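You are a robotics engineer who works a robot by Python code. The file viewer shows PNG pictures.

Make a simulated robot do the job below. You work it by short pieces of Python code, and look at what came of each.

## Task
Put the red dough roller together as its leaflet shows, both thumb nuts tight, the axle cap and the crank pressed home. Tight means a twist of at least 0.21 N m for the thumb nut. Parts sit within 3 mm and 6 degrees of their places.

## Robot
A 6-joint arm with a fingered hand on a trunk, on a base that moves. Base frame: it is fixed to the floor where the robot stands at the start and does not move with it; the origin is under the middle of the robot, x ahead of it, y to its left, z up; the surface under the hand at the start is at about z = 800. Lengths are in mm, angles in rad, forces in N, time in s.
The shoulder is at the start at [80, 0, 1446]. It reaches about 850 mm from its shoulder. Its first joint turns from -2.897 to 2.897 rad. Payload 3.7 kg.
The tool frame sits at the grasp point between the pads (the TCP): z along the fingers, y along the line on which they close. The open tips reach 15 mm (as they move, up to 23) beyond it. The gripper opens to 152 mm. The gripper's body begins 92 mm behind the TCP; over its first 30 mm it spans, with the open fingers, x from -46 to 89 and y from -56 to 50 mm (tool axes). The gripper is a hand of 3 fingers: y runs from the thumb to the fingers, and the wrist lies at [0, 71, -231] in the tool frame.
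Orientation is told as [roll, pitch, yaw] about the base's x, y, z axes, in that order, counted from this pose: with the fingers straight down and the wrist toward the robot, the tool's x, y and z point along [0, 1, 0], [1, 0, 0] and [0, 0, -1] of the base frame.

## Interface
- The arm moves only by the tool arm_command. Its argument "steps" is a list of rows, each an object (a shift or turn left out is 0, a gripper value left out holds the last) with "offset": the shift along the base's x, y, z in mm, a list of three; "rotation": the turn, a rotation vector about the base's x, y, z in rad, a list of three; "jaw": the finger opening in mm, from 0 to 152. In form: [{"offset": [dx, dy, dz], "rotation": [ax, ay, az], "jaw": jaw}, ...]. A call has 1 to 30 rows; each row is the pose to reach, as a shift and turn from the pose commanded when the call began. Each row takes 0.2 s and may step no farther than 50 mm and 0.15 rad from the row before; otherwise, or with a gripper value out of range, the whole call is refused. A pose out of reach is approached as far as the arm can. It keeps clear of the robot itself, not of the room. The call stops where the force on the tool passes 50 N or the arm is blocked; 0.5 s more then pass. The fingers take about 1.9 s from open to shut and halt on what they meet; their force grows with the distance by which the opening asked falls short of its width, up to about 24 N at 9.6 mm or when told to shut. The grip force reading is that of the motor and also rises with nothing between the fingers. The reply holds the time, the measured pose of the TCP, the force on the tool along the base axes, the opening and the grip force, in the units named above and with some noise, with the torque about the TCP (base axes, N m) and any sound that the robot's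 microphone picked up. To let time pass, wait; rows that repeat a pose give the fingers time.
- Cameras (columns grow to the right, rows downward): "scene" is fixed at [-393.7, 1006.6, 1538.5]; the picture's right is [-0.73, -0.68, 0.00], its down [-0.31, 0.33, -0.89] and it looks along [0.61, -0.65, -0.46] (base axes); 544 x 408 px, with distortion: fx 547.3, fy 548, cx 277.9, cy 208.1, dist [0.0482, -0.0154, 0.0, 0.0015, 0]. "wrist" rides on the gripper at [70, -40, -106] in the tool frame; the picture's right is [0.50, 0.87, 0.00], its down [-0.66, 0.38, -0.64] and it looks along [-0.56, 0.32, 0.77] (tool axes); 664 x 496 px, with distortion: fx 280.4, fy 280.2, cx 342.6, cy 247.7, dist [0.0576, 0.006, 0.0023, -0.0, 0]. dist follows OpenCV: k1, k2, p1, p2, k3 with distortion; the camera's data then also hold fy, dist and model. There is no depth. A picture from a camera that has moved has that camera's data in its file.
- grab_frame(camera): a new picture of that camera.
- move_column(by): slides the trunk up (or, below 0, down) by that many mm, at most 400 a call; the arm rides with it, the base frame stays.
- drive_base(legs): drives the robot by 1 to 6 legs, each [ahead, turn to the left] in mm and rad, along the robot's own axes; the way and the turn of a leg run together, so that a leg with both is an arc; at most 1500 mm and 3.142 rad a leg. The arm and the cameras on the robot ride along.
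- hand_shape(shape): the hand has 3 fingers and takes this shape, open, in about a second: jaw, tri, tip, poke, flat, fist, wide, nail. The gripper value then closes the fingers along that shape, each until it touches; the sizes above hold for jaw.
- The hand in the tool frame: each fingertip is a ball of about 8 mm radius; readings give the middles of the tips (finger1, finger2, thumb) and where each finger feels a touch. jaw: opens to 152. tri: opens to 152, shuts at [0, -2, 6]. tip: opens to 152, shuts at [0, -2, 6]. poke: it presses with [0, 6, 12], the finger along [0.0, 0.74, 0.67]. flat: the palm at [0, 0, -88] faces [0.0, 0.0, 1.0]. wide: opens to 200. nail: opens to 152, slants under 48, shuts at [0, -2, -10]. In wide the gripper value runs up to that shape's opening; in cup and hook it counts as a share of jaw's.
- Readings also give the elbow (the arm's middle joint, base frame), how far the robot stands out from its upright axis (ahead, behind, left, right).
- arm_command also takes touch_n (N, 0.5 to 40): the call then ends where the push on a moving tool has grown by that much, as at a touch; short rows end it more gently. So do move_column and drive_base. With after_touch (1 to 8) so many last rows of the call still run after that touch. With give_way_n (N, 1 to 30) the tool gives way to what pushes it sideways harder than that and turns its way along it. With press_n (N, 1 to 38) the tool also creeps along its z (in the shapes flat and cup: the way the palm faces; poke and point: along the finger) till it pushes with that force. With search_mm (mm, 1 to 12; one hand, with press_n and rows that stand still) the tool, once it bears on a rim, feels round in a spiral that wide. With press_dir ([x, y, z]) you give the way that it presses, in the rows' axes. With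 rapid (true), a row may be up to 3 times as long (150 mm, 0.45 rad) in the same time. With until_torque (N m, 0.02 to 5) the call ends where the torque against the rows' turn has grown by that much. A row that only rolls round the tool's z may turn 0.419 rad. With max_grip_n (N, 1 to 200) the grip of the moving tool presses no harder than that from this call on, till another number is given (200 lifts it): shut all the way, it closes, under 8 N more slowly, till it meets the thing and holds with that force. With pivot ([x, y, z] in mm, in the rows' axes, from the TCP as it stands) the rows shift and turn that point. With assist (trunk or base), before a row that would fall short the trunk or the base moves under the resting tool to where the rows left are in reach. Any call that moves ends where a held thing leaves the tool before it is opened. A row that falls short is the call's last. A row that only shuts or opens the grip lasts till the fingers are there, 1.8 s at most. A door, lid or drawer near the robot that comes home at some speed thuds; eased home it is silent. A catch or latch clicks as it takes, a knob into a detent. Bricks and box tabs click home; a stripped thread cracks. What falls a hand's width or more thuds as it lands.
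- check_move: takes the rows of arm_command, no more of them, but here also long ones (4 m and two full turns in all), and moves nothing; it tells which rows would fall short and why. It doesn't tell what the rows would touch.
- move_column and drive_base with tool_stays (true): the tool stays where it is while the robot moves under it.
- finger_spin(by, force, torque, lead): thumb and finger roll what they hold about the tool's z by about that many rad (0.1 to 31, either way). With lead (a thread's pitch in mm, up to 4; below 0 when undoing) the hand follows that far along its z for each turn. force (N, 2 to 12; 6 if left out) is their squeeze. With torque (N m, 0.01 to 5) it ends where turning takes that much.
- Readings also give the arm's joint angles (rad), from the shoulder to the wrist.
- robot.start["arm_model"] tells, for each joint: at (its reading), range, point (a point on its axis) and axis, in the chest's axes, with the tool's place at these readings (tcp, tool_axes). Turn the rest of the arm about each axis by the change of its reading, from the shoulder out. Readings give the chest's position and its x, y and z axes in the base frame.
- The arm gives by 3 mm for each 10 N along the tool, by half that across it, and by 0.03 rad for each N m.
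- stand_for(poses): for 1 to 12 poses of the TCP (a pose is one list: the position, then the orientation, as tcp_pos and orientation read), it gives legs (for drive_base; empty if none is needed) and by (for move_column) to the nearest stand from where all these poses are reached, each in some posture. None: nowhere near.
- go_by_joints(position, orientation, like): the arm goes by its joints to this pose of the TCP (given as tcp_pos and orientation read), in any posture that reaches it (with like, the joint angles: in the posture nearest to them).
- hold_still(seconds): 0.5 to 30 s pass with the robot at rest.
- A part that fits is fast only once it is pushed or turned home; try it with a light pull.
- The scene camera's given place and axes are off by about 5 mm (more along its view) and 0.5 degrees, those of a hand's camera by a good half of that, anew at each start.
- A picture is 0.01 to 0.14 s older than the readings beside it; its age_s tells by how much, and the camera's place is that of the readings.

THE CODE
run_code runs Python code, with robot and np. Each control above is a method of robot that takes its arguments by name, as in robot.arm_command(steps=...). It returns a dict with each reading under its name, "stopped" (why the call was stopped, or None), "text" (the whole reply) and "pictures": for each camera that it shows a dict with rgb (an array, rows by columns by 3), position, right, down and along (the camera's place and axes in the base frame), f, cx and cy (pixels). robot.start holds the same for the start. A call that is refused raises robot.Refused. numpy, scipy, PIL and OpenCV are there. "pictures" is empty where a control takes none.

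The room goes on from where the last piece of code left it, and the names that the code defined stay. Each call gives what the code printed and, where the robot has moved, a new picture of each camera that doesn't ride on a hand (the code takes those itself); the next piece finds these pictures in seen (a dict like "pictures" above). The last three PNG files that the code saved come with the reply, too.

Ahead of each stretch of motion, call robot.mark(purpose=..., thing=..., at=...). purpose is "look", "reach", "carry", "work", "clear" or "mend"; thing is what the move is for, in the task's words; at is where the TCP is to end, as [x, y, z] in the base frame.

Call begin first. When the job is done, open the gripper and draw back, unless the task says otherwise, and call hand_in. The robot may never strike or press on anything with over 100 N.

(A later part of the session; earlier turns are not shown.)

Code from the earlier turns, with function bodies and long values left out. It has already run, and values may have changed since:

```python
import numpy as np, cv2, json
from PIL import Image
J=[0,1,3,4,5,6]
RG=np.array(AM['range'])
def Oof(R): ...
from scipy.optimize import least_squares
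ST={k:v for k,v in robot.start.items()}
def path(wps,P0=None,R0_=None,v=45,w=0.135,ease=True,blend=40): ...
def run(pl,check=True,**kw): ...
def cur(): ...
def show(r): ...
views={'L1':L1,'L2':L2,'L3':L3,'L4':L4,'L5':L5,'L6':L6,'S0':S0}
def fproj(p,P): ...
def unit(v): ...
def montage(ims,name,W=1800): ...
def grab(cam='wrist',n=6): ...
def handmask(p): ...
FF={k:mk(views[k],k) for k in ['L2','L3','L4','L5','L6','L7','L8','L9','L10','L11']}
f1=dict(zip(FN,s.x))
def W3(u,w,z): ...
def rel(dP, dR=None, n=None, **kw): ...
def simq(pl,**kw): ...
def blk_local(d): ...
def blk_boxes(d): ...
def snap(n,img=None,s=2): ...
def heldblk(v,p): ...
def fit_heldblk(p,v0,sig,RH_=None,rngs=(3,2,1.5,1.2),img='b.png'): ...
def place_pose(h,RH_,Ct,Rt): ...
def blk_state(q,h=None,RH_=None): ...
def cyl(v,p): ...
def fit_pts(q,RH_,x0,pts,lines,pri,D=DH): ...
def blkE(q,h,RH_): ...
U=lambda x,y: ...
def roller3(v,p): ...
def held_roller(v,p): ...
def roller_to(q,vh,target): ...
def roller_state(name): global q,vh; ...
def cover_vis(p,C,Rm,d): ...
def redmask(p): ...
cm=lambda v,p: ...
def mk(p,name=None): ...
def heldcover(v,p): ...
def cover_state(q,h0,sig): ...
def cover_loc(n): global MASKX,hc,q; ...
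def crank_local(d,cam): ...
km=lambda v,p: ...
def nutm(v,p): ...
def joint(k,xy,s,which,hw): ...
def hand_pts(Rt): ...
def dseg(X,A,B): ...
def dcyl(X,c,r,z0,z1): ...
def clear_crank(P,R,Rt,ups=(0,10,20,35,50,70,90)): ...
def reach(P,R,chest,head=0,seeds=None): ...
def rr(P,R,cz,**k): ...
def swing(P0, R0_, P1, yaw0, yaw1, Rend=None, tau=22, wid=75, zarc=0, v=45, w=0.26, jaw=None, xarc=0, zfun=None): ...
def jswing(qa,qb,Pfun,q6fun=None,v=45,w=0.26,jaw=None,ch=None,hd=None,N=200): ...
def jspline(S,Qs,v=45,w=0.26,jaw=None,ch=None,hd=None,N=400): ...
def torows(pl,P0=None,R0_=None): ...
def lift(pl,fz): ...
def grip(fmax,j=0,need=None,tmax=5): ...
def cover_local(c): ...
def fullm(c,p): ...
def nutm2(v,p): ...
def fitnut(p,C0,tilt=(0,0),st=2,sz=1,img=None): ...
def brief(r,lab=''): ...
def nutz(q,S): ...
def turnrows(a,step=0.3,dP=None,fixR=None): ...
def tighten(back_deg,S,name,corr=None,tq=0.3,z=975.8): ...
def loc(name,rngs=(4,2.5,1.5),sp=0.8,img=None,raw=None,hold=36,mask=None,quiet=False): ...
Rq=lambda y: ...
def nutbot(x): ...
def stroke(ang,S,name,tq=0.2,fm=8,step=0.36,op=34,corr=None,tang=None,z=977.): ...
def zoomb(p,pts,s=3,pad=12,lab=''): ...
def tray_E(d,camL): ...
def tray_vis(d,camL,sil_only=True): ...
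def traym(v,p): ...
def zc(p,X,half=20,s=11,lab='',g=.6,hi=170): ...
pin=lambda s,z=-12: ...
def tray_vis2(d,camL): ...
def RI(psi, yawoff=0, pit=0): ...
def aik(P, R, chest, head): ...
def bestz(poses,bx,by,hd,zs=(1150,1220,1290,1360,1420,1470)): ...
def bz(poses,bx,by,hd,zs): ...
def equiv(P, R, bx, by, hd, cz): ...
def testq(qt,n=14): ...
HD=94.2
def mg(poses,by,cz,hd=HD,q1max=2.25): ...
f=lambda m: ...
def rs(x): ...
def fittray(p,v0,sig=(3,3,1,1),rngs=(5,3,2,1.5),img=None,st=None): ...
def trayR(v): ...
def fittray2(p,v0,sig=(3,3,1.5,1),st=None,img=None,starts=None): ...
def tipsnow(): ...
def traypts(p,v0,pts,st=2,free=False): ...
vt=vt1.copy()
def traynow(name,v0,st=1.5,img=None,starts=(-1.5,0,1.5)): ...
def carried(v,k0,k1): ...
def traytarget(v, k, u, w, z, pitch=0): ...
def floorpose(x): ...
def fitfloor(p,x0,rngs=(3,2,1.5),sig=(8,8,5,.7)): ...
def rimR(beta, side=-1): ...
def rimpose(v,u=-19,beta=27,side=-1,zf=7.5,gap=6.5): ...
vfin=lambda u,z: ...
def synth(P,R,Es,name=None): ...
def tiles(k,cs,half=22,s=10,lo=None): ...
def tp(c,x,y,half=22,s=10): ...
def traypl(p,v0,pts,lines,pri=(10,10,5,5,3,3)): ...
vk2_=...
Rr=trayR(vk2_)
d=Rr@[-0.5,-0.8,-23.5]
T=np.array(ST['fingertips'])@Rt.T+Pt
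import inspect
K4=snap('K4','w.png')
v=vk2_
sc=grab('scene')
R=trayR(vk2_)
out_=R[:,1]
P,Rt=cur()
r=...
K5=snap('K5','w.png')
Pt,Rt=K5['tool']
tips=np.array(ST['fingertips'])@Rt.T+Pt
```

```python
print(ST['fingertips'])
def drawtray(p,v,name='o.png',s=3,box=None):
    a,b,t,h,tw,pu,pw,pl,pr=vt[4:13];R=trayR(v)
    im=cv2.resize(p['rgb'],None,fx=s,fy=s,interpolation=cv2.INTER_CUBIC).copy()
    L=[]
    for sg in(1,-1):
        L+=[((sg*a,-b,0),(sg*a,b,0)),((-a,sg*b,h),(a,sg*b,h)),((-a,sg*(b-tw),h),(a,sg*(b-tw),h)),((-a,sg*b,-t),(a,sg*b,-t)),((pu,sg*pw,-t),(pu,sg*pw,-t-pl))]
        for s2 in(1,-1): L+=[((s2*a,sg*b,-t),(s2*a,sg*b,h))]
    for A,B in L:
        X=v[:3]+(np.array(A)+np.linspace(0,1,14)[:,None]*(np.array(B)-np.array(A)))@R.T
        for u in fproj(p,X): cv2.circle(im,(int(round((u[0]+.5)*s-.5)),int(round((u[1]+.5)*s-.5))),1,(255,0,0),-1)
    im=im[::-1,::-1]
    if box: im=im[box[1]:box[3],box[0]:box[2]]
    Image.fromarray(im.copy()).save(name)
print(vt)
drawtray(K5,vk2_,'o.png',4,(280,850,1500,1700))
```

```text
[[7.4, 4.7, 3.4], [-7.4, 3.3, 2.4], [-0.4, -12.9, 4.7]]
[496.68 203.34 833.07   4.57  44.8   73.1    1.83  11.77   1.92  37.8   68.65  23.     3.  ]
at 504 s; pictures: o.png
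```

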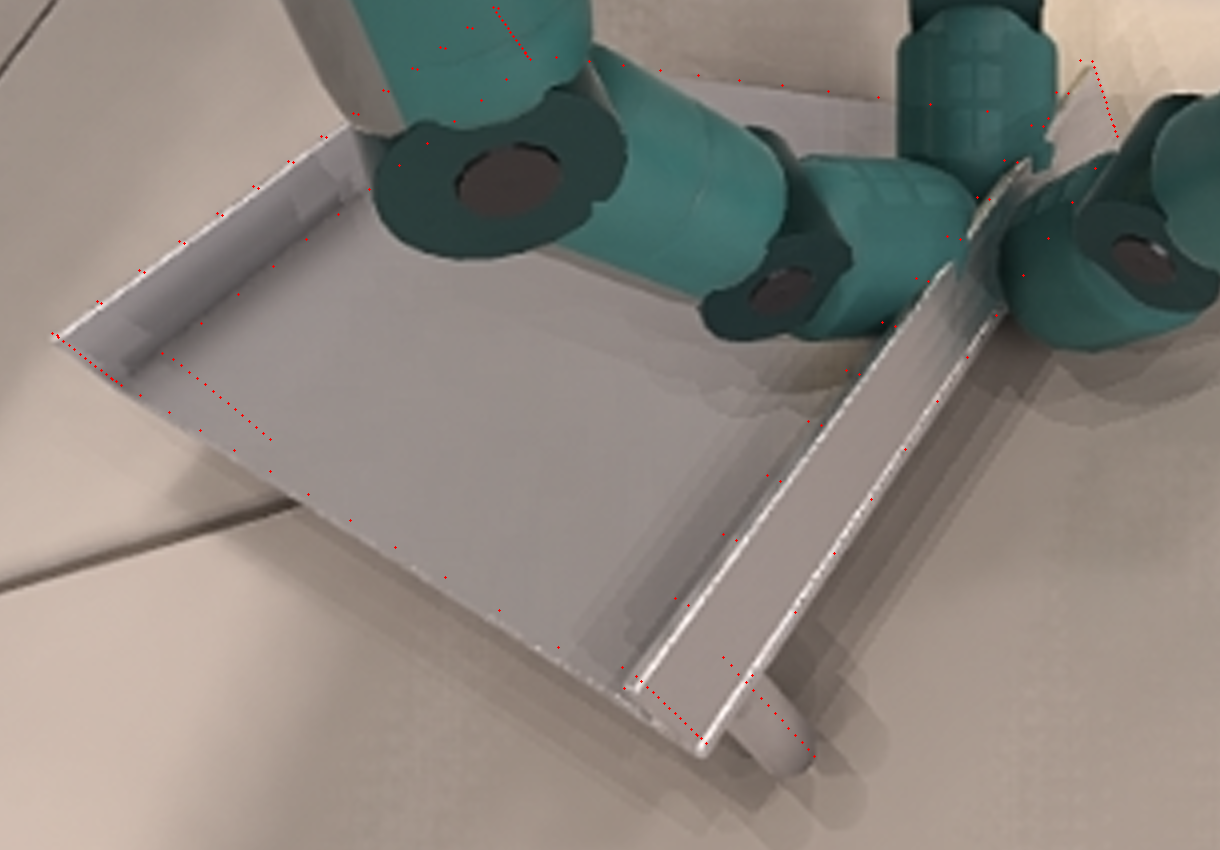

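```python
r=robot.arm_command(steps=[{'offset':[0,0,-1.2],'jaw':12},{'offset':[0,0,-2.6],'jaw':12},{'offset':[0,0,-2.6],'jaw':12}],max_grip_n=1.5);show(r)
K6=snap('K6');Pt,Rt=K6['tool'];R=trayR(vk2_);tips=np.array(ST['fingertips'])@Rt.T+Pt;print(ST['fingertips']);print('tips in tray',((tips-vk2_[:3])@R).round(1).tolist(), tips.round(1), ST.get('touch'))
drawtray(K6,vk2_,'o.png',4,(280,850,1500,1700))
```

```text
t 505.4 stop None Pcam [133.3  219.5   19.66] Ocam [ 14.2  -20.63 -29.79] P [132.0, 218.3, 20.5] F [-0.2, -2.3, 8.8] T [-0.02, 0.01, -0.04] w 12.3 g 1.0 q [ 0.28  0.3   0.89  0.34 -0.92  1.58] chest [23.7, -260.3, 701.0]
   > touch: [[8.4, -0.4, 10.3], [-9.8, 0.5, 11.3], [-1.3, -9.3, 10.8]]
[[9.1, 5.4, 4.4], [-8.3, 4.8, 4.1], [0.0, -13.2, 6.0]]
tips in tray [[-9.6, 65.0, 8.4], [-27.0, 65.7, 8.7], [-18.8, 81.7, 0.3]] [[143.2 225.2  19.7]
 [135.5 210.1  15.7]
 [125.1 225.9   9.6]] [[8.4, -0.4, 10.3], [-9.8, 0.5, 11.3], [-1.3, -9.3, 10.8]]
at 505 s; pictures: scene, o.png
```

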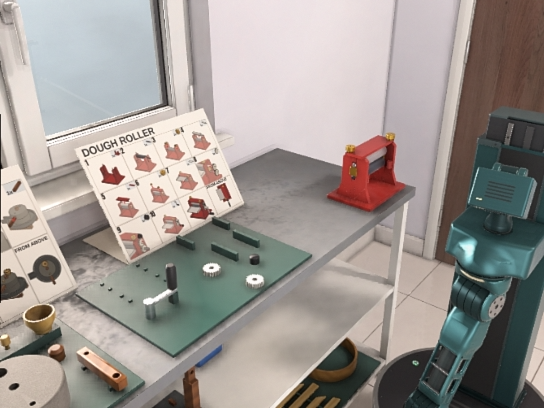

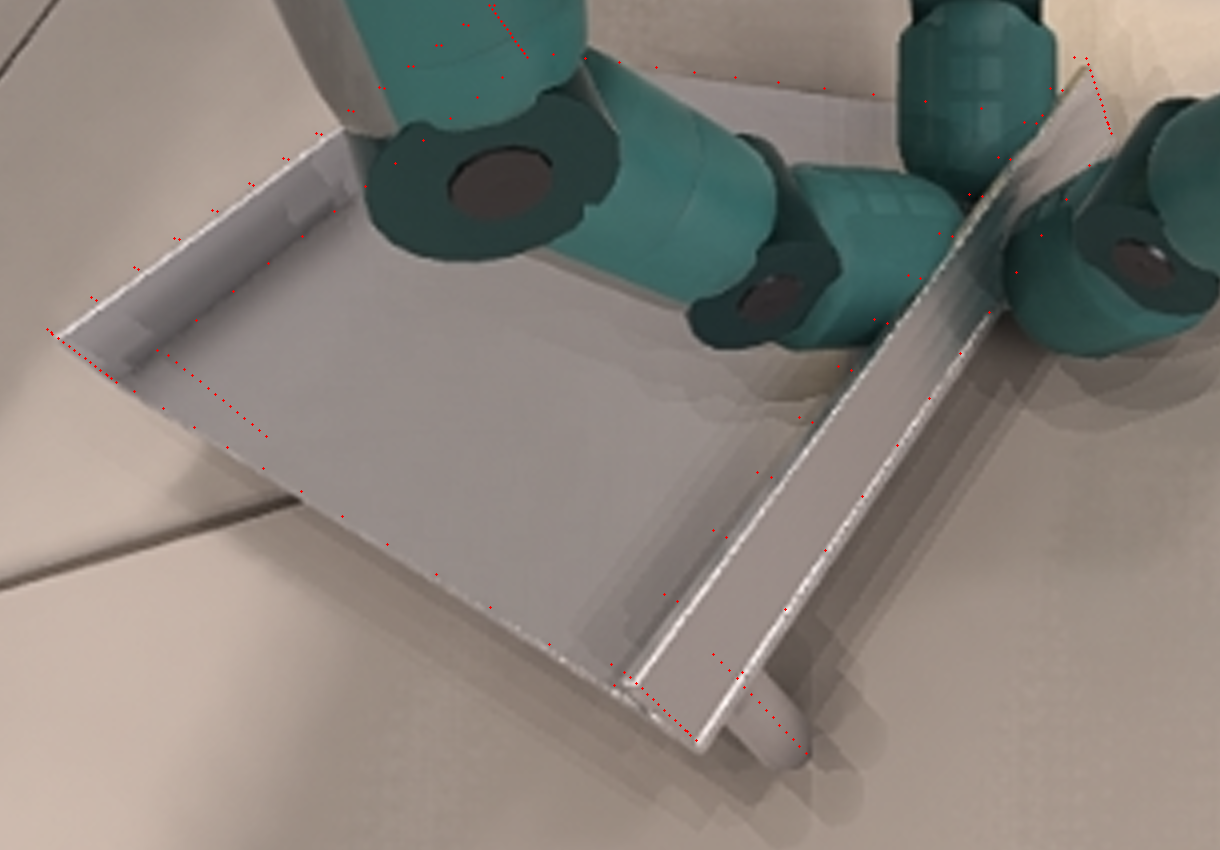

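```python
r=grip(200,need=16)
K7=snap('K7');Pt,Rt=K7['tool'];R=trayR(vk2_);tips=np.array(ST['fingertips'])@Rt.T+Pt;print(ST['fingertips']);print('tips in tray',((tips-vk2_[:3])@R).round(1).tolist(), tips.round(1), ST.get('touch'))
drawtray(K7,vk2_,'o.png',4,(280,850,1500,1700))
```

```text
t 506.0 stop None Pcam [133.8  218.77  20.44] Ocam [ 14.28 -20.73 -29.9 ] P [132.1, 218.6, 19.5] F [0.1, -1.1, 5.3] T [0.06, 0.1, 0.03] w 12.6 g 24.0 q [ 0.28  0.3   0.88  0.34 -0.92  1.58] chest [23.7, -260.1, 700.8]
   > mean force: [-0.28, -2.28, 7.21]
   > touch: [[3.7, 0.0, 2.6], [-4.2, 0.1, 3.2], [0.0, -6.0, 5.9]]
tips [[6.0, 2.8, 1.8], [-5.8, 2.9, 2.1], [-0.3, -11.7, 3.9]]
[[6.0, 2.8, 1.8], [-5.8, 2.9, 2.1], [-0.3, -11.7, 3.9]]
tips in tray [[-13.0, 67.6, 10.8], [-24.8, 67.4, 10.7], [-19.3, 80.3, 3.6]] [[139.3 222.8  21.2]
 [134.7 212.4  18.2]
 [125.8 224.1  12.7]] [[3.7, 0.0, 2.6], [-4.2, 0.1, 3.2], [0.0, -6.0, 5.9]]
at 506 s; pictures: scene, o.png
```

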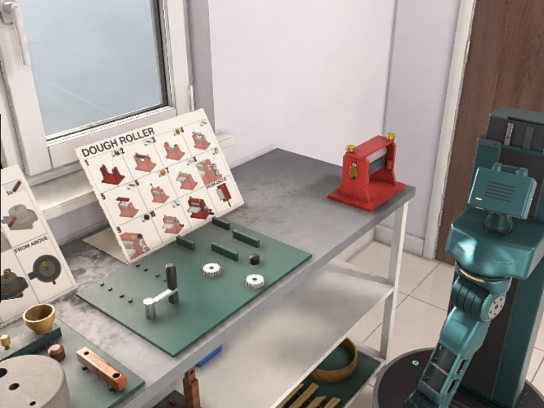

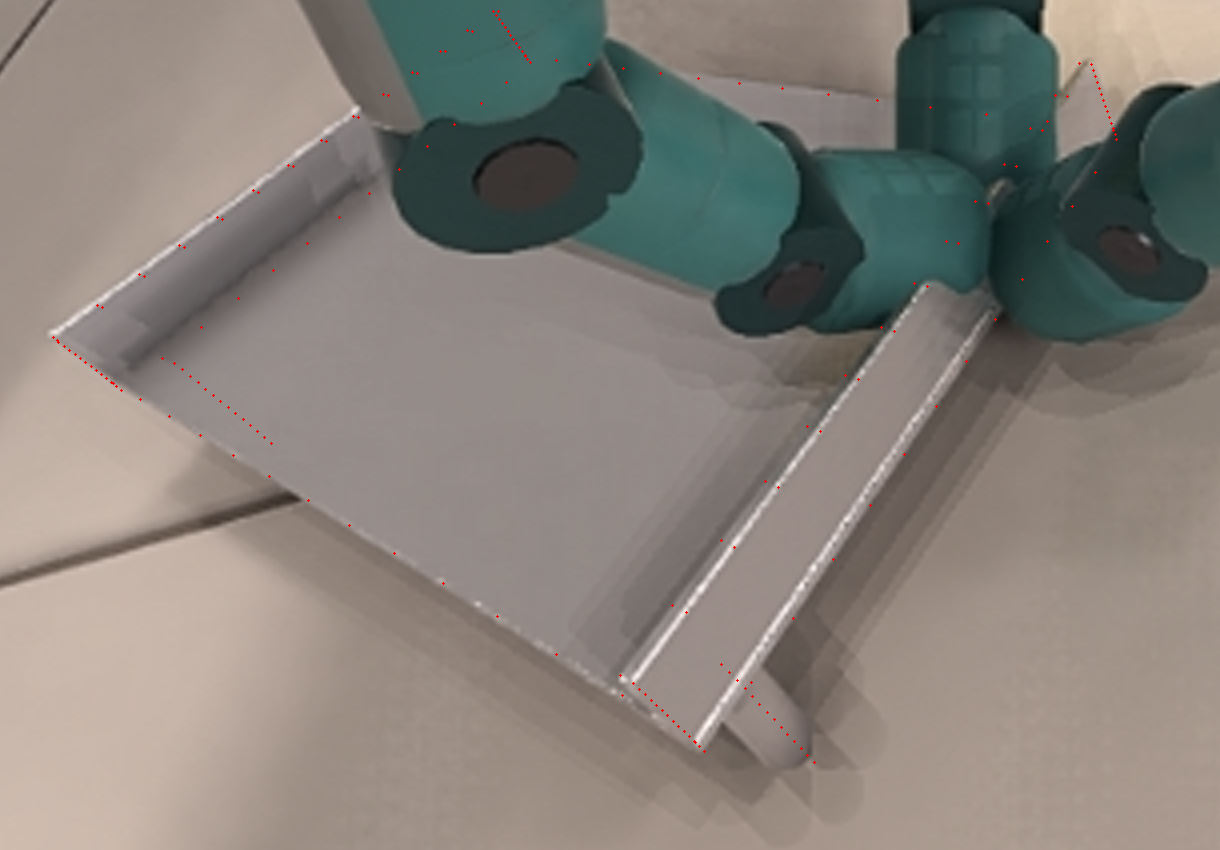

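```python
P,Rt=cur()
robot.mark(purpose='mend',thing='tray',at=(P+[-8,0,30]).round(1).tolist())
r=rel([-8,0,30],n=5)
K8=snap('K8');print(ST['fingertips'],ST.get('touch'))
v8=carried(vk2_,'K7','K8');drawtray(K8,v8,'o.png',3,(100,500,1400,1400))
```

```text
t 507.4 stop None Pcam [125.94 218.35  47.08] Ocam [ 14.03 -20.57 -29.82] P [125.7, 217.7, 46.6] F [-0.6, -0.7, -1.7] T [0.02, 0.19, 0.0] w 12.6 g 23.8 q [ 0.26  0.24  1.09  0.31 -1.05  1.66] chest [23.8, -259.6, 700.9]
   > touch: [[2.7, -0.3, 1.2], [-3.6, -0.9, 1.6], [-0.3, -5.5, 5.4]]
[[6.0, 2.8, 1.8], [-5.8, 2.9, 2.1], [-0.3, -11.7, 3.9]] [[2.7, -0.3, 1.2], [-3.6, -0.9, 1.6], [-0.3, -5.5, 5.4]]
at 507 s; pictures: scene, o.png
```

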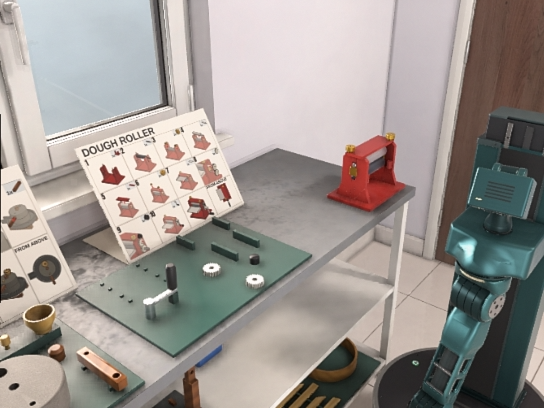

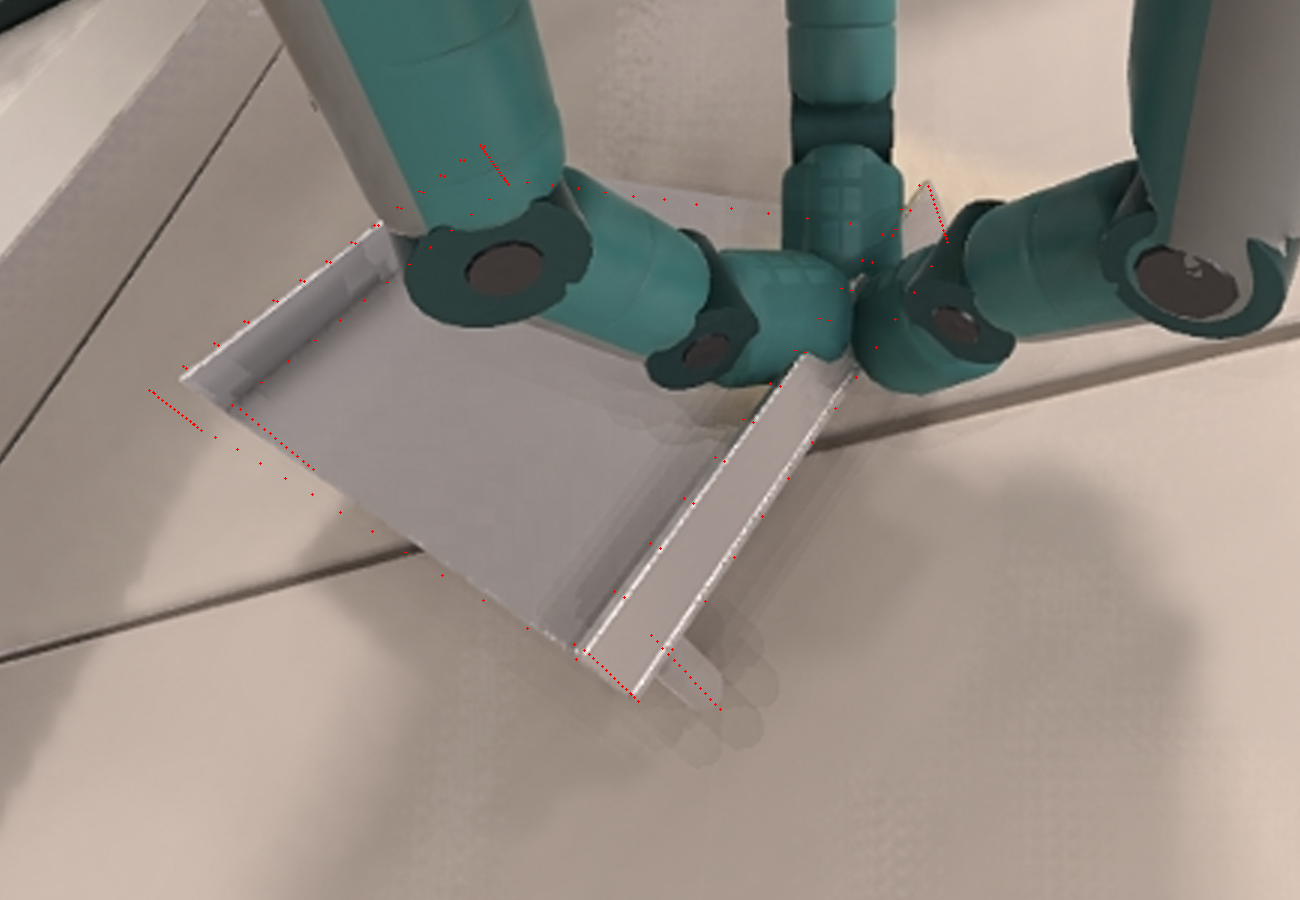

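```python
v8=traynow('K8',v8+[0,0,-6,0,5,0]);print(v8)
r=robot.hold_still(seconds=2);show(r)
K9=snap('K9');v9=traynow('K9',carried(v8,'K8','K9'));print(v9);print(ST['fingertips'],ST.get('touch'))
drawtray(K9,v9,'o.png',3,(100,500,1400,1400))
d=np.abs(views['K9']['rgb'].astype(float)-views['K8']['rgb']).mean(2);Image.fromarray(np.clip(d*6,0,255).astype(np.uint8)[::-1,::-1]).resize((1328,992)).save('d.png')
```

```text
  0.384 [202.76 205.37  30.73  63.56   4.36 -11.11]
  0.406 [203.02 205.19  30.95  63.56   4.55 -10.83]
  0.419 [197.76 207.32  33.68  63.69   5.85 -12.43]
tcp in tray [-19.57  75.74  14.71]
tips in tray [[-13.4, 72.7, 14.5], [-25.2, 72.0, 13.9], [-19.9, 84.7, 6.2]]
[202.76 205.37  30.73  63.56   4.36 -11.11]
t 509.4 stop None Pcam [126.01 218.41  46.9 ] Ocam [ 14.02 -20.57 -29.84] P [125.7, 217.7, 46.4] F [0.8, -0.3, -1.7] T [0.01, 0.14, 0.02] w 12.6 g 23.8 q [ 0.26  0.24  1.09  0.31 -1.05  1.66] chest [23.8, -259.7, 700.9]
   > mean force: [-0.06, -0.02, -1.92]
   > touch: [[3.5, 0.0, 1.2], [-3.2, 0.5, 2.6], [0.1, -6.0, 5.7]]
  0.374 [206.15 204.42  28.2   63.62   3.59 -11.02]
  0.375 [206.19 204.41  28.15  63.62   3.59 -11.05]
  0.377 [201.55 206.05  31.69  63.71   4.66 -10.86]
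tcp in tray [-19.55  79.16  17.87]
tips in tray [[-13.4, 76.1, 17.6], [-25.2, 75.5, 17.0], [-19.9, 88.2, 9.5]]
[206.15 204.42  28.2   63.62   3.59 -11.02]
[[6.0, 2.8, 1.8], [-5.8, 2.9, 2.1], [-0.3, -11.7, 3.9]] [[3.5, 0.0, 1.2], [-3.2, 0.5, 2.6], [0.1, -6.0, 5.7]]
at 509 s; pictures: scene, o.png, d.png
```

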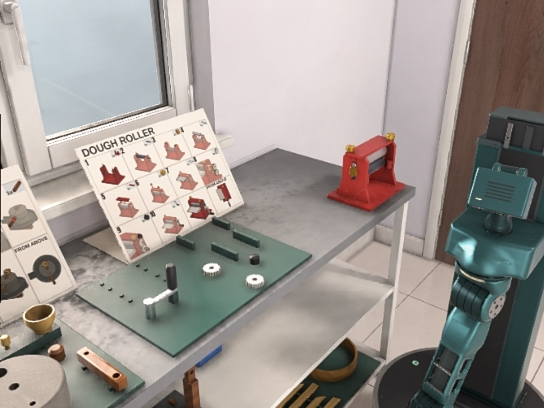

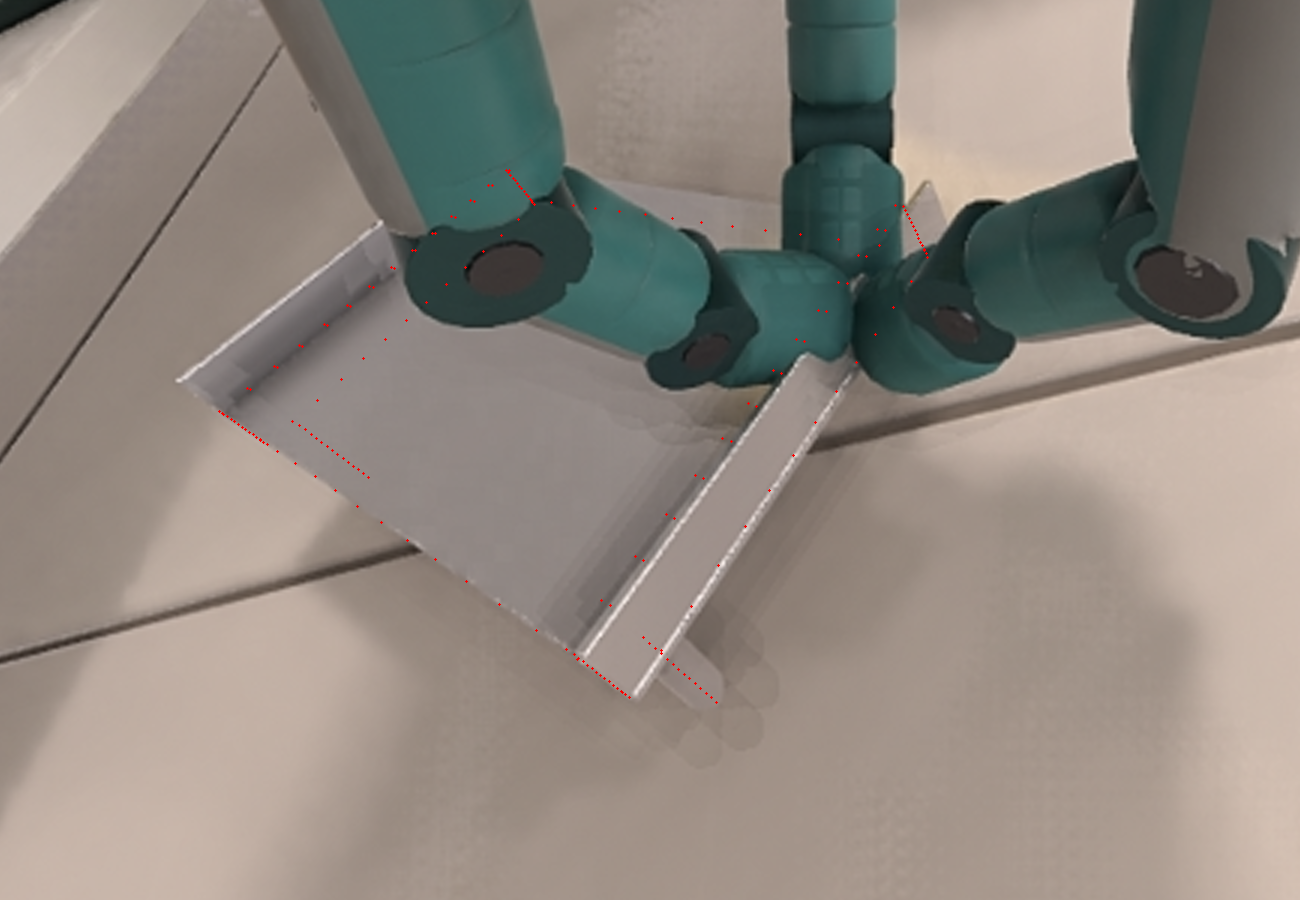

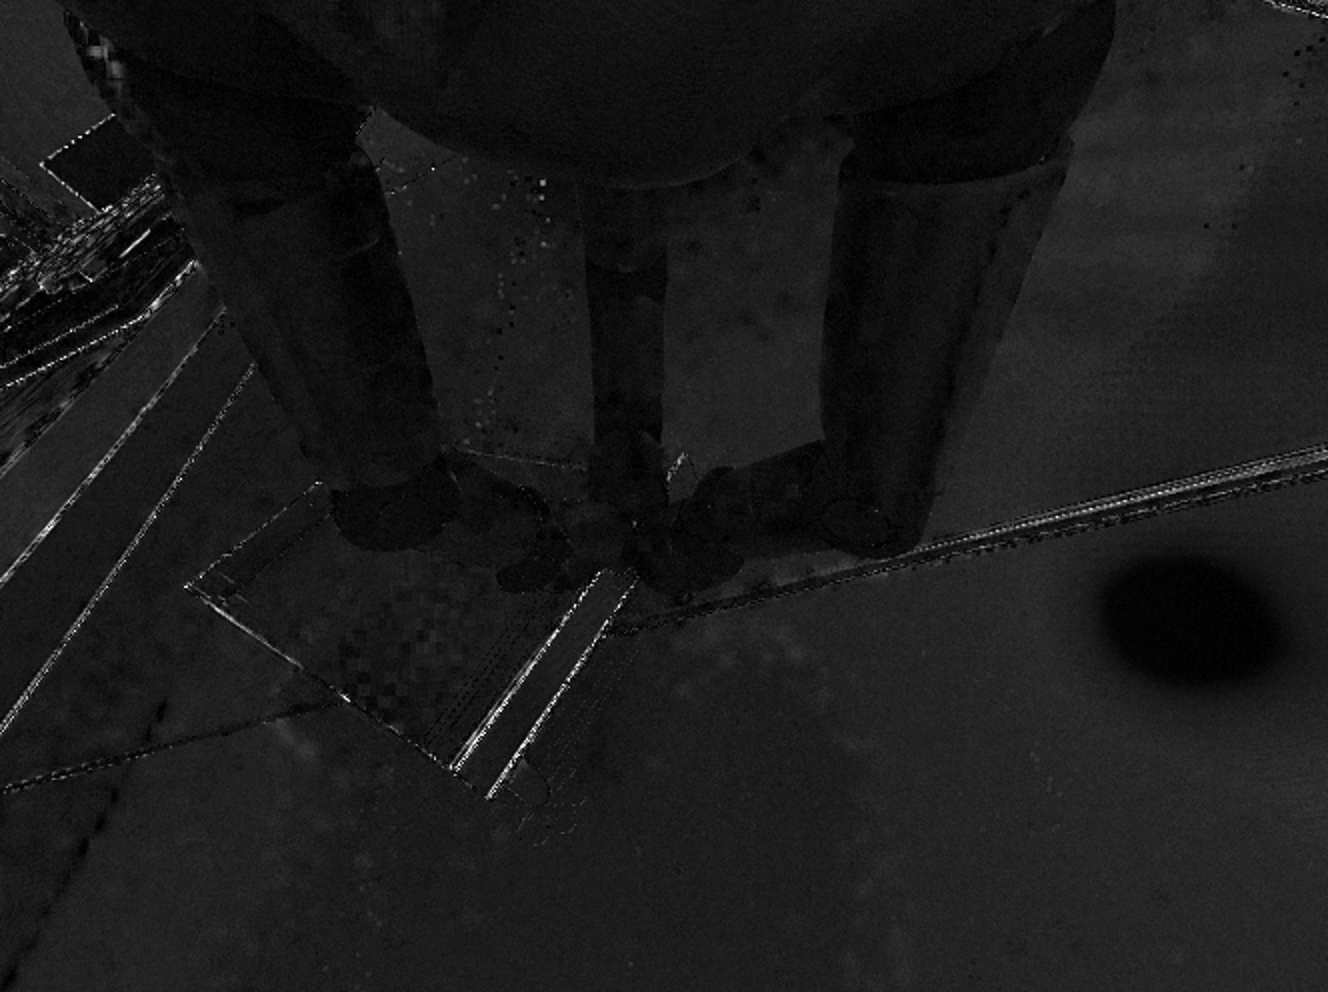

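```python
def cp(x,y,s=3,box=(100,500)): return (663-((x+box[0]+.5)/s-.5),495-((y+box[1]+.5)/s-.5))
pts={'(a,-b,h)':cp(178,381),'(a,b,h)':cp(582,656),'(a,b,-t)':cp(636,698),'(-a,b,h)':cp(928,180)}
lines={('(-a,-b,0)','(-a,b,0)'):[cp(620,180),cp(700,191),cp(775,203)],('(-a,-b,h)','(a,-b,h)'):[cp(280,299),cp(370,228)],('(a,-b,-t)','(a,b,-t)'):[cp(300,467),cp(400,535),cp(500,604)],('(-a,b,h)','(a,b,h)'):[cp(650,563),cp(750,432)],('(-a,b,-t)','(a,b,-t)'):[cp(700,602),cp(800,455)]}
v9=traypl(K9,carried(vk2_,'K7','K9'),pts,lines,pri=(10,10,10,5,8,5))
def tipsin(v,k):
    Pt,Rt=FF[k]['tool'];R=trayR(v);tips=np.array(ST['fingertips'])@Rt.T+Pt;print('tips in tray',((tips-v[:3])@R).round(1).tolist(),'tool z in tray',(R.T@Rt[:,2]).round(3),'tool x',(R.T@Rt[:,0]).round(3))
tipsin(v9,'K9');drawtray(K9,v9,'o.png',3,(100,500,1400,1400))
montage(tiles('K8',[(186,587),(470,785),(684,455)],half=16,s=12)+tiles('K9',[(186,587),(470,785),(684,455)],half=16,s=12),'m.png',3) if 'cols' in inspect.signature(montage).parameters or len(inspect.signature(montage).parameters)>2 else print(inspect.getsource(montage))
```

```text
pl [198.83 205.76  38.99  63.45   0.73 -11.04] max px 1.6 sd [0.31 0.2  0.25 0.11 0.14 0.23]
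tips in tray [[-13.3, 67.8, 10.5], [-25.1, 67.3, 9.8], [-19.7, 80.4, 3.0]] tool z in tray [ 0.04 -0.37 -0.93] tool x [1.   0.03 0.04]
at 509 s; pictures: o.png
```

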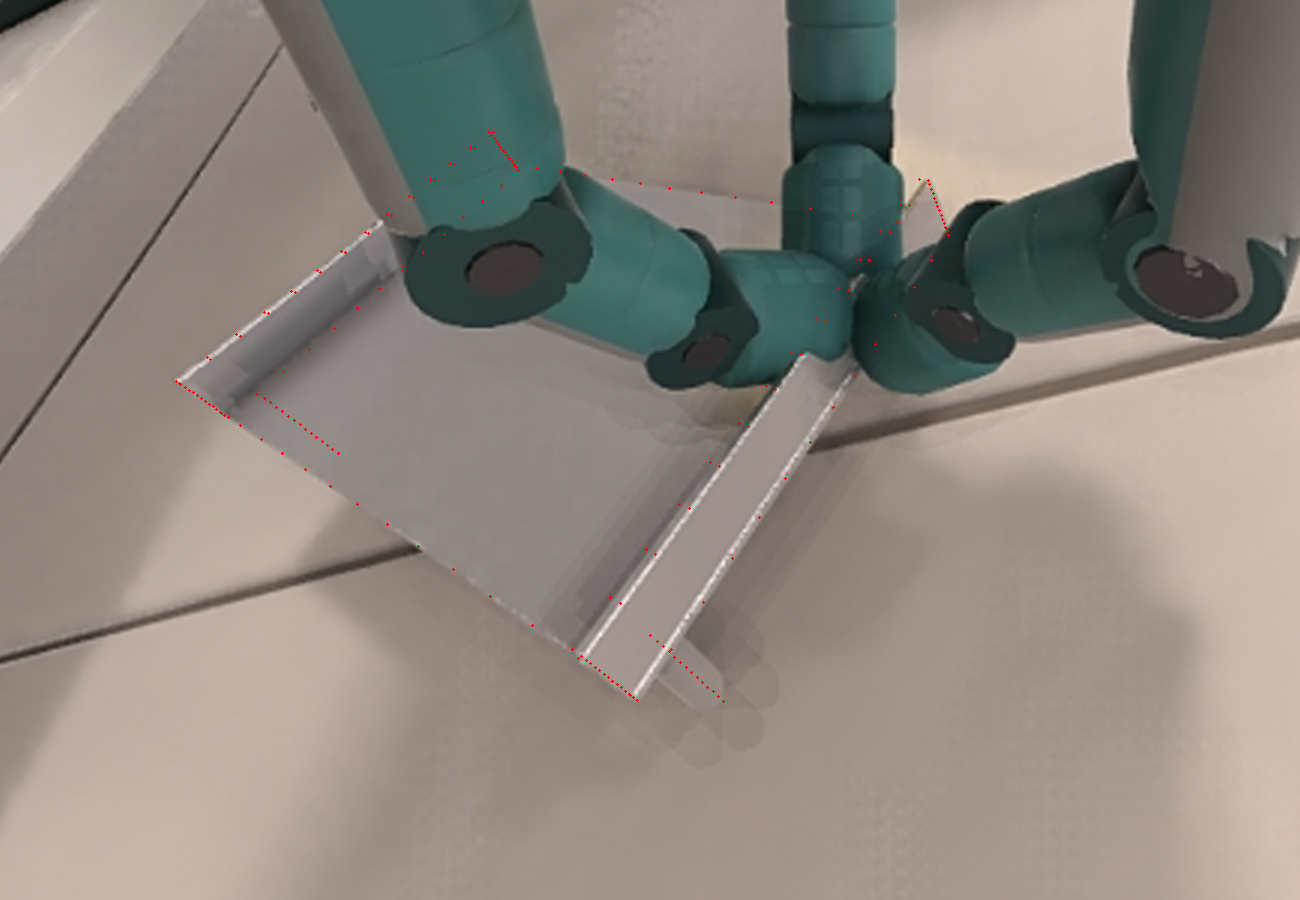

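```python
from scipy.ndimage import map_coordinates
def traytrack(k0,v0,k1,v1=None,quiet=False,pri=(5,5,5,5,5,5)):
    """photometric tracking of the held tray: sample gradient profiles across model edges in k0, and find pose in k1"""
    p0,p1=FF[k0],FF[k1];a,b,t,h,tw=vt[4:9]
    if v1 is None: v1=carried(v0,k0,k1)
    L=[((-a,-b,h),(a,-b,h)),((-a,b,h),(a,b,h)),((-a,b,-t),(a,b,-t)),((a,-b,-t),(a,b,-t)),((-a,-b,0),(-a,b,0)),((a,b,-t),(a,b,h)),((a,-b,-t),(a,-b,h)),((-a,b,-t),(-a,b,h))]
    X=[];D=[]
    for A,B in L:
        A=np.array(A);B=np.array(B);n=max(int(np.linalg.norm(B-A)/3),4)
        for f_ in np.linspace(.08,.92,n): X.append(A+f_*(B-A));D.append(unit(B-A))
    X=np.array(X);D=np.array(D)
    def pr(p,v):
        R=trayR(v);u=fproj(p,v[:3]+X@R.T);d=fproj(p,v[:3]+(X+D)@R.T)-u;d/=np.linalg.norm(d,axis=1)[:,None];return u,np.c_[-d[:,1],d[:,0]]
    m0=cv2.dilate(handmask(p0),np.ones((7,7),np.uint8))
    u0,n0=pr(p0,v0);ok=np.array([0<=u[0]<663 and 0<=u[1]<495 and not m0[int(u[1]),int(u[0])] for u in u0])
    g0=cv2.GaussianBlur(p0['rgb'].astype(np.float32).mean(2),(0,0),.6);g1=cv2.GaussianBlur(p1['rgb'].astype(np.float32).mean(2),(0,0),.6)
    def prof(g,u,n,s): 
        q=u[:,None,:]+s[None,:,None]*n[:,None,:];return map_coordinates(g,[q[...,1],q[...,0]],order=1,mode='nearest')
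    s=np.arange(-2.5,2.51,.25);T=prof(g0,u0,n0,s);T=T-T.mean(1,keepdims=True);ok&=T.std(1)>2;T/=np.linalg.norm(T,axis=1,keepdims=True)+1e-6
    v=np.array(v1,float)
    for rng in(5,2,1):
        u1,n1=pr(p1,v);sh=np.arange(-rng,rng+.01,.1);C=[]
        for d in sh:
            Q=prof(g1,u1,n1,s+d);Q=Q-Q.mean(1,keepdims=True);C.append((Q*T).sum(1)/(np.linalg.norm(Q,axis=1)+1e-6))
        C=np.array(C);best=sh[C.argmax(0)];good=ok&(C.max(0)>.85);tgt=u1+best[:,None]*n1
        sol=least_squares(lambda x:np.r_[((pr(p1,x)[0]-tgt)*n1).sum(1)[good]/.3,(x-v1)/np.array(pri)],v,loss='cauchy');v=sol.x
    if not quiet: print('track',v.round(2),'d',(v-v1).round(2),'n',good.sum(),'/',ok.sum(),'med px %.2f'%(np.median(np.abs(sol.fun[:-6]))*.3))
    return v
v8=traytrack('K9',v9,'K8')
```

```text
track [198.74 205.51  39.11  63.29   0.78 -11.07] d [-0.02 -0.22 -0.06 -0.11  0.04 -0.03] n 133 / 134 med px 0.10
at 509 s; pictures: none, as the robot has not moved
```

```python
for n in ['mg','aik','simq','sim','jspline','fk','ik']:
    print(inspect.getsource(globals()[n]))
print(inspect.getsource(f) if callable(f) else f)
for u,z in [(-105,935),(-70.7,921),(-70.7,896)]:
    P,R=traytarget(v9,'K9',u,0,z);print(P,np.degrees(Oof(R)))
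```

```text
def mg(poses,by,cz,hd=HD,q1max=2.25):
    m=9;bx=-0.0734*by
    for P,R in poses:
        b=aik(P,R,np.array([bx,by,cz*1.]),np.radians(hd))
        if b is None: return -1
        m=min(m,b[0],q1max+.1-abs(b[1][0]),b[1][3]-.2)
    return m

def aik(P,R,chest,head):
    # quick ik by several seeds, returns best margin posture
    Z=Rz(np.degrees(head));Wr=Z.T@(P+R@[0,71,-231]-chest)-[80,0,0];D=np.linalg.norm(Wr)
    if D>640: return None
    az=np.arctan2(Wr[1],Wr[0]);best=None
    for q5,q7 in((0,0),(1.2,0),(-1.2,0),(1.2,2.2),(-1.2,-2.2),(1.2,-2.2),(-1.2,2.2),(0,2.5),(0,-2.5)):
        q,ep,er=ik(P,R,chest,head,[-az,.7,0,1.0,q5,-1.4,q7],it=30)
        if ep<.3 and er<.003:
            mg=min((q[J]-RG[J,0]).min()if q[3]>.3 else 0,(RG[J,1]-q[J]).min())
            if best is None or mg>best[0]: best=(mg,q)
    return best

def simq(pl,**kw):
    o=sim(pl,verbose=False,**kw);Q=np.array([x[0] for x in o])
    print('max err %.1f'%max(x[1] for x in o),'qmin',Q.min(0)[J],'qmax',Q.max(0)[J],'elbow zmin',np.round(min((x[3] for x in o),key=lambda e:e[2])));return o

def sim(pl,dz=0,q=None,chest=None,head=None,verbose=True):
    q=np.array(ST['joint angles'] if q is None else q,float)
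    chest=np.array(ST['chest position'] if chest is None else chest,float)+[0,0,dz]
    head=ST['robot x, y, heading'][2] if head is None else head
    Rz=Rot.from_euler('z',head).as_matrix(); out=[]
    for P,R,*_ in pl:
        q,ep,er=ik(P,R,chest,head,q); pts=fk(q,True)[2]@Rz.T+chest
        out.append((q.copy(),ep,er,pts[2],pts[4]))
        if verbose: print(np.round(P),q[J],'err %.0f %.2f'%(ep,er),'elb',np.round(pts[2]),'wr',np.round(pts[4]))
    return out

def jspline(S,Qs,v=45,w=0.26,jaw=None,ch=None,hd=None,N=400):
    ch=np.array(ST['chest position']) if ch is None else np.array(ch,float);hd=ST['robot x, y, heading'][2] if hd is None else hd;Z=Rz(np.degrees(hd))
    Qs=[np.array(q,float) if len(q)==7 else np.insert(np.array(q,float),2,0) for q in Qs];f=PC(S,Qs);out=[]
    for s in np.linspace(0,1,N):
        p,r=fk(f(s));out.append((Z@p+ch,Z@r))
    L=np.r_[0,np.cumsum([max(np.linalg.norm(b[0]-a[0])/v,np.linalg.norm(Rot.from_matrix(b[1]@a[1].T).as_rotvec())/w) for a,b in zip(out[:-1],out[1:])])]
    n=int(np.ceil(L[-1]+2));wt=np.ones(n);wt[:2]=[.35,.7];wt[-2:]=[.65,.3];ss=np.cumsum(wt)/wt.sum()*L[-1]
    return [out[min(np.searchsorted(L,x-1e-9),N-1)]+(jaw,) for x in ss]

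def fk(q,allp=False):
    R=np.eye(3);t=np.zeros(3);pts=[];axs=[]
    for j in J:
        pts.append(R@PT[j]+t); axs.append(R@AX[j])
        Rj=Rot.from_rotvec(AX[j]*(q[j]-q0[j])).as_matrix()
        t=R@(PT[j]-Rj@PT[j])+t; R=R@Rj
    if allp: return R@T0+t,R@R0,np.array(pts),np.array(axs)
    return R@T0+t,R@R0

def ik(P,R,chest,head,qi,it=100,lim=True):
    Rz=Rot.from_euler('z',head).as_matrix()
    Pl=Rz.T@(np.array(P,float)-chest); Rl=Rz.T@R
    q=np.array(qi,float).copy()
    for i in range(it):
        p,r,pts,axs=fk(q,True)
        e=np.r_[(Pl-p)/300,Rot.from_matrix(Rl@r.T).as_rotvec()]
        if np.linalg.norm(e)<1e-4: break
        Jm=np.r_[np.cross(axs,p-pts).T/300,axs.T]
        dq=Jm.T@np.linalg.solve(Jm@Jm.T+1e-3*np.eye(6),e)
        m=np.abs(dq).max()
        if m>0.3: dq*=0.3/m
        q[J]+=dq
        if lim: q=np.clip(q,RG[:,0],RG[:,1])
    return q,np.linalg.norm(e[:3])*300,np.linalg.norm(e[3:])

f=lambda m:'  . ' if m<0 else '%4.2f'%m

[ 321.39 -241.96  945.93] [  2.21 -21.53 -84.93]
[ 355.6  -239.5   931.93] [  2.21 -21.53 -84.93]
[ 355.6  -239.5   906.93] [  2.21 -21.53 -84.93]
at 509 s; pictures: none, as the robot has not moved
```

```python
poses=[traytarget(v9,'K9',u,0,z) for u,z in [(-110,935),(-70.7,921),(-70.7,896)]]
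print(RG[J])
for by in(-200,-260,-320,-380,-440,-500):
    print(by,[f(mg(poses,by,cz)) for cz in(1300,1360,1420,1450,1475)], aik(*poses[2],np.array([-0.0734*by,by,1475.]),np.radians(HD)))
print(ST['trunk travel left (down, up)'],ST['stands out'])
```

```text
[[-2.86  2.86]
 [-1.15  2.16]
 [ 0.03  2.57]
 [-2.86  2.86]
 [-2.01  0.96]
 [-3.    3.  ]]
-200 ['  . ', '  . ', '  . ', '  . ', '0.03'] (np.float64(0.2045223436940502), array([ 1.94,  0.16,  0.  ,  1.56,  0.32, -1.8 ,  1.23]))
-260 ['  . ', '  . ', '  . ', '  . ', '0.08'] (np.float64(0.24346879397154342), array([ 1.77,  0.11,  0.  ,  1.63,  0.33, -1.76,  1.4 ]))
-320 ['  . ', '  . ', '  . ', '0.05', '0.14'] (np.float64(0.29635794523442094), array([ 1.59,  0.09,  0.  ,  1.65,  0.33, -1.71,  1.57]))
-380 ['  . ', '  . ', '0.00', '0.11', '0.20'] (np.float64(0.3562648515250073), array([ 1.41,  0.1 ,  0.  ,  1.64,  0.32, -1.65,  1.74]))
-440 ['  . ', '  . ', '0.07', '0.18', '0.27'] (np.float64(0.41961822908257207), array([ 1.23,  0.14,  0.  ,  1.58,  0.3 , -1.59,  1.9 ]))
-500 ['  . ', '  . ', '0.13', '0.24', '0.33'] (np.float64(0.4878518848284479), array([ 1.08,  0.22,  0.  ,  1.48,  0.27, -1.52,  2.04]))
[-61.0, 779.0] [578.0, 268.0, 304.0, 304.0]
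at 509 s; pictures: none, as the robot has not moved
```

```python
def traypose(v,k,vt_):
    P,R=FF[k]['tool'];D=trayR(vt_)@trayR(v).T;return np.array(vt_[:3])+D@(P-v[:3]),D@R
A=traypose(v9,'K9',np.array([160,140,142,f1['yaw'],0,0]));print(A[0],np.degrees(Oof(A[1])))
P,R=cur()
pl=path([(A[0],A[1])],v=22,w=0.085);print(len(pl));o=simq(pl)
print(robot.check_move(steps=torows(pl))['text'][:600])
B=traytarget(v9,'K9',-106,0,925)
for mid in [W3(-125,230,932),W3(-140,230,932)]:
    A2=(A[0]+[0,0,778],A[1]);pl2=path([(mid,B[1]),B],P0=A2[0],R0_=A2[1],v=30);print(len(pl2));o2=simq(pl2,dz=778,q=o[-1][0])
a,b=vt[4:6]
cn=np.array([[sa*a,sb*b,0] for sa in(1,-1) for sb in(1,-1)])
for P_,R_,_ in pl[::3]+[pl[-1]]:
    D=R_@K9['tool'][1].T;X=P_+(v9[:3]+cn@trayR(v9).T-K9['tool'][0])@D.T;print(P_.round(),'xmax',X[:,0].max().round(),'zmin',X[:,2].min().round(),'dbase',np.linalg.norm(X[:,:2]-[23.3,-260.5],axis=1).min().round())
```

```text
[135.56 209.34 152.93] [  2.21 -21.53 -84.93]
14
max err 0.0 qmin [ 0.27  0.25  1.1   0.08 -1.38  1.71] qmax [ 0.33  0.37  1.32  0.3  -1.06  2.77] elbow zmin [ 40. -64. 379.]
every row is in reach
fingertips at the last pose, as now bent (base frame): [[140.0, 206.0, 153.0], [128.0, 205.0, 152.0], [133.0, 218.0, 145.0]]
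18
max err 0.0 qmin [ 0.36 -0.02  1.38  0.09 -1.88  1.41] qmax [ 1.79  0.34  1.87  0.34 -1.4   2.75] elbow zmin [  45. -177. 1137.]
18
max err 0.0 qmin [ 0.36 -0.04  1.38  0.09 -1.88  1.41] qmax [ 1.79  0.34  1.89  0.34 -1.4   2.75] elbow zmin [  37. -176. 1136.]
[126. 218.  51.] xmax 284.0 zmin 34.0 dbase 446.0
[129. 216.  76.] xmax 279.0 zmin 57.0 dbase 411.0
[131. 214. 100.] xmax 264.0 zmin 82.0 dbase 380.0
[133. 212. 125.] xmax 243.0 zmin 109.0 dbase 355.0
[135. 210. 149.] xmax 215.0 zmin 138.0 dbase 340.0
[136. 209. 153.] xmax 210.0 zmin 142.0 dbase 339.0
at 509 s; pictures: scene
```

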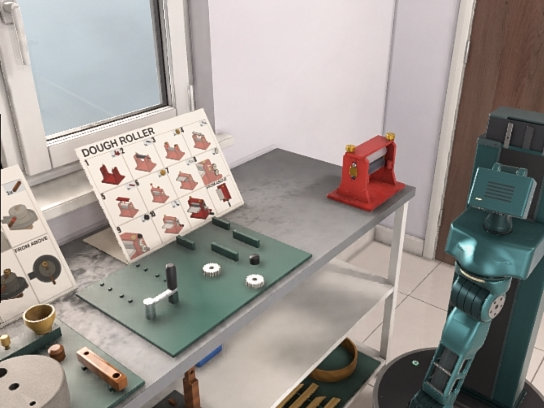

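```python
robot.mark(purpose='mend',thing='tray',at=(A[0]+[0,0,775]).round(1).tolist())
r=run(pl)
KA=snap('KA');vA=traytrack('K9',v9,'KA');tipsin(vA,'KA');drawtray(KA,vA,'o.png',3,(100,500,1400,1400))
```

```text
t 512.6 stop None Pcam [133.22 210.95 152.76] Ocam [  2.41 -21.33 -84.85] P [133.1, 210.0, 152.7] F [0.7, -0.1, -2.1] T [0.14, 0.04, 0.01] w 12.5 g 24.4 q [ 0.32  0.37  1.33  0.08 -1.38  2.78] chest [23.8, -259.7, 700.9]
   > touch: [[3.4, 1.7, 1.3], [-3.0, -0.1, 2.1], [0.0, -5.1, 5.7]]
track [156.4  140.03 137.     3.95   1.75   2.79] d [-1.49 -1.68 -4.64 -0.31  1.56  2.97] n 69 / 134 med px 0.22
tips in tray [[-12.8, 69.7, 12.6], [-23.0, 69.1, 11.2], [-18.9, 82.0, 4.4]] tool z in tray [ 0.1  -0.39 -0.92] tool x [1.   0.04 0.09]
at 513 s; pictures: scene, o.png
```

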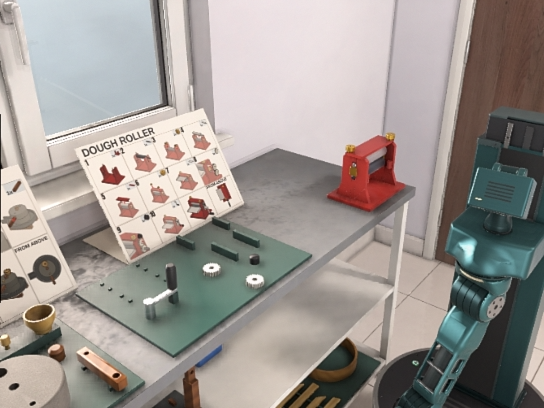

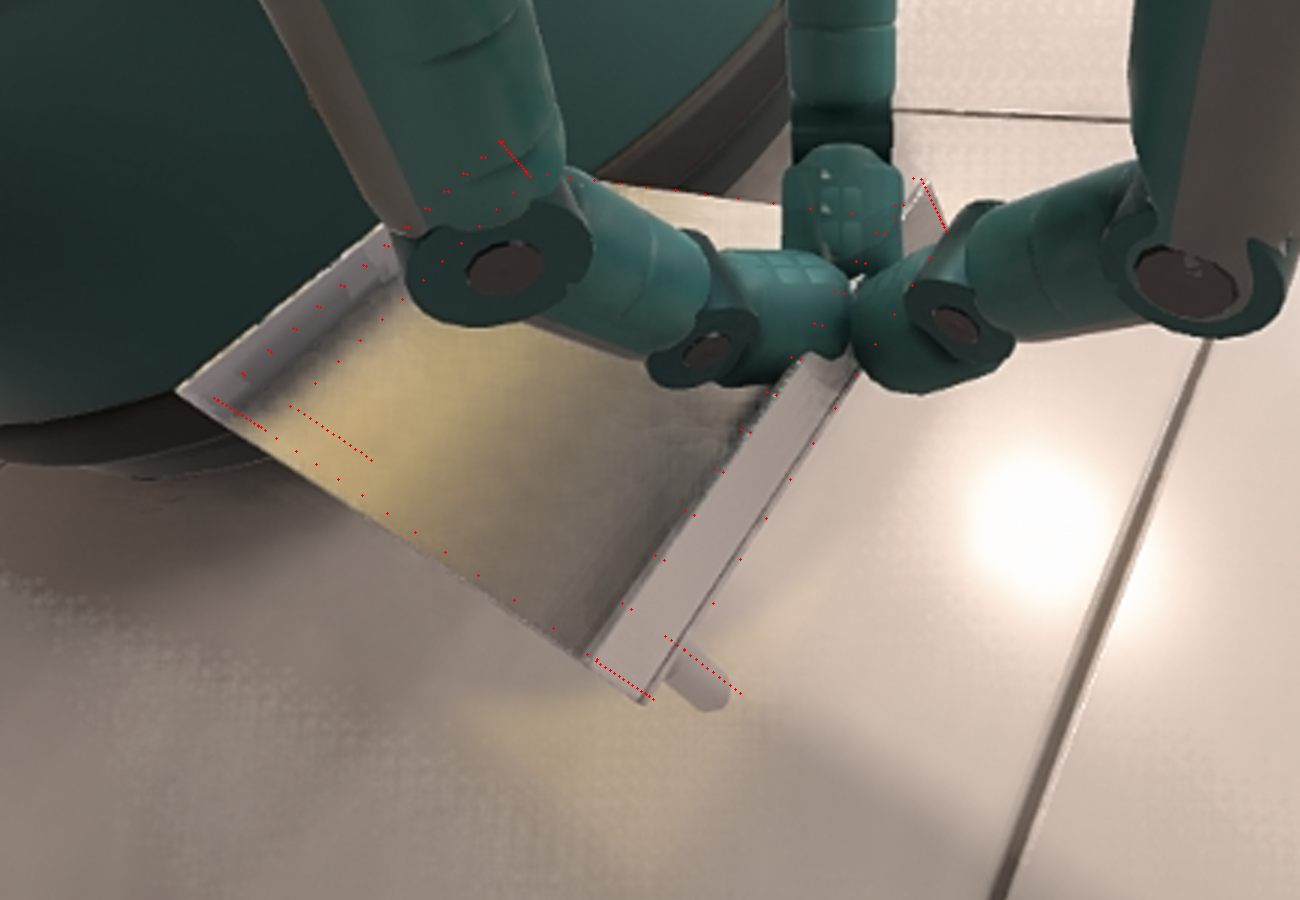

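```python
def handfit(k,v0,far,nt,nb,fr,front,farrim,rear,top,bot,pri=(10,10,10,5,8,5)):
    pts={n:cp(*u) for n,u in zip(['(a,-b,h)','(a,b,h)','(a,b,-t)','(-a,b,h)'],[far,nt,nb,fr]) if u}
    lines={n:[cp(*u) for u in us] for n,us in zip([('(-a,-b,0)','(-a,b,0)'),('(-a,-b,h)','(a,-b,h)'),('(a,-b,-t)','(a,b,-t)'),('(-a,b,h)','(a,b,h)'),('(-a,b,-t)','(a,b,-t)')],[front,farrim,rear,top,bot]) if us}
    v=traypl(FF[k],v0,pts,lines,pri=pri);print('change',(v-v0).round(2));tipsin(v,k);return v
vA=handfit('KA',carried(v9,'K9','KA'),(176,389),(588,660),(642,703),(925,180),[(620,183),(700,193),(775,203)],[(280,304),(370,232)],[(300,473),(400,540),(500,609)],[(655,566),(750,436)],[(706,603),(800,459)])
drawtray(KA,vA,'o.png',3,(100,500,1400,1400))
```

```text
pl [158.5  141.75 141.11   4.8    0.29   0.41] max px 1.4 sd [0.12 0.35 0.24 0.11 0.15 0.24]
change [ 0.61  0.04 -0.54  0.54  0.09  0.59]
tips in tray [[-13.4, 68.0, 10.8], [-23.6, 67.5, 9.8], [-19.6, 80.6, 3.2]] tool z in tray [ 0.05 -0.37 -0.93] tool x [1.   0.02 0.05]
at 513 s; pictures: o.png
```

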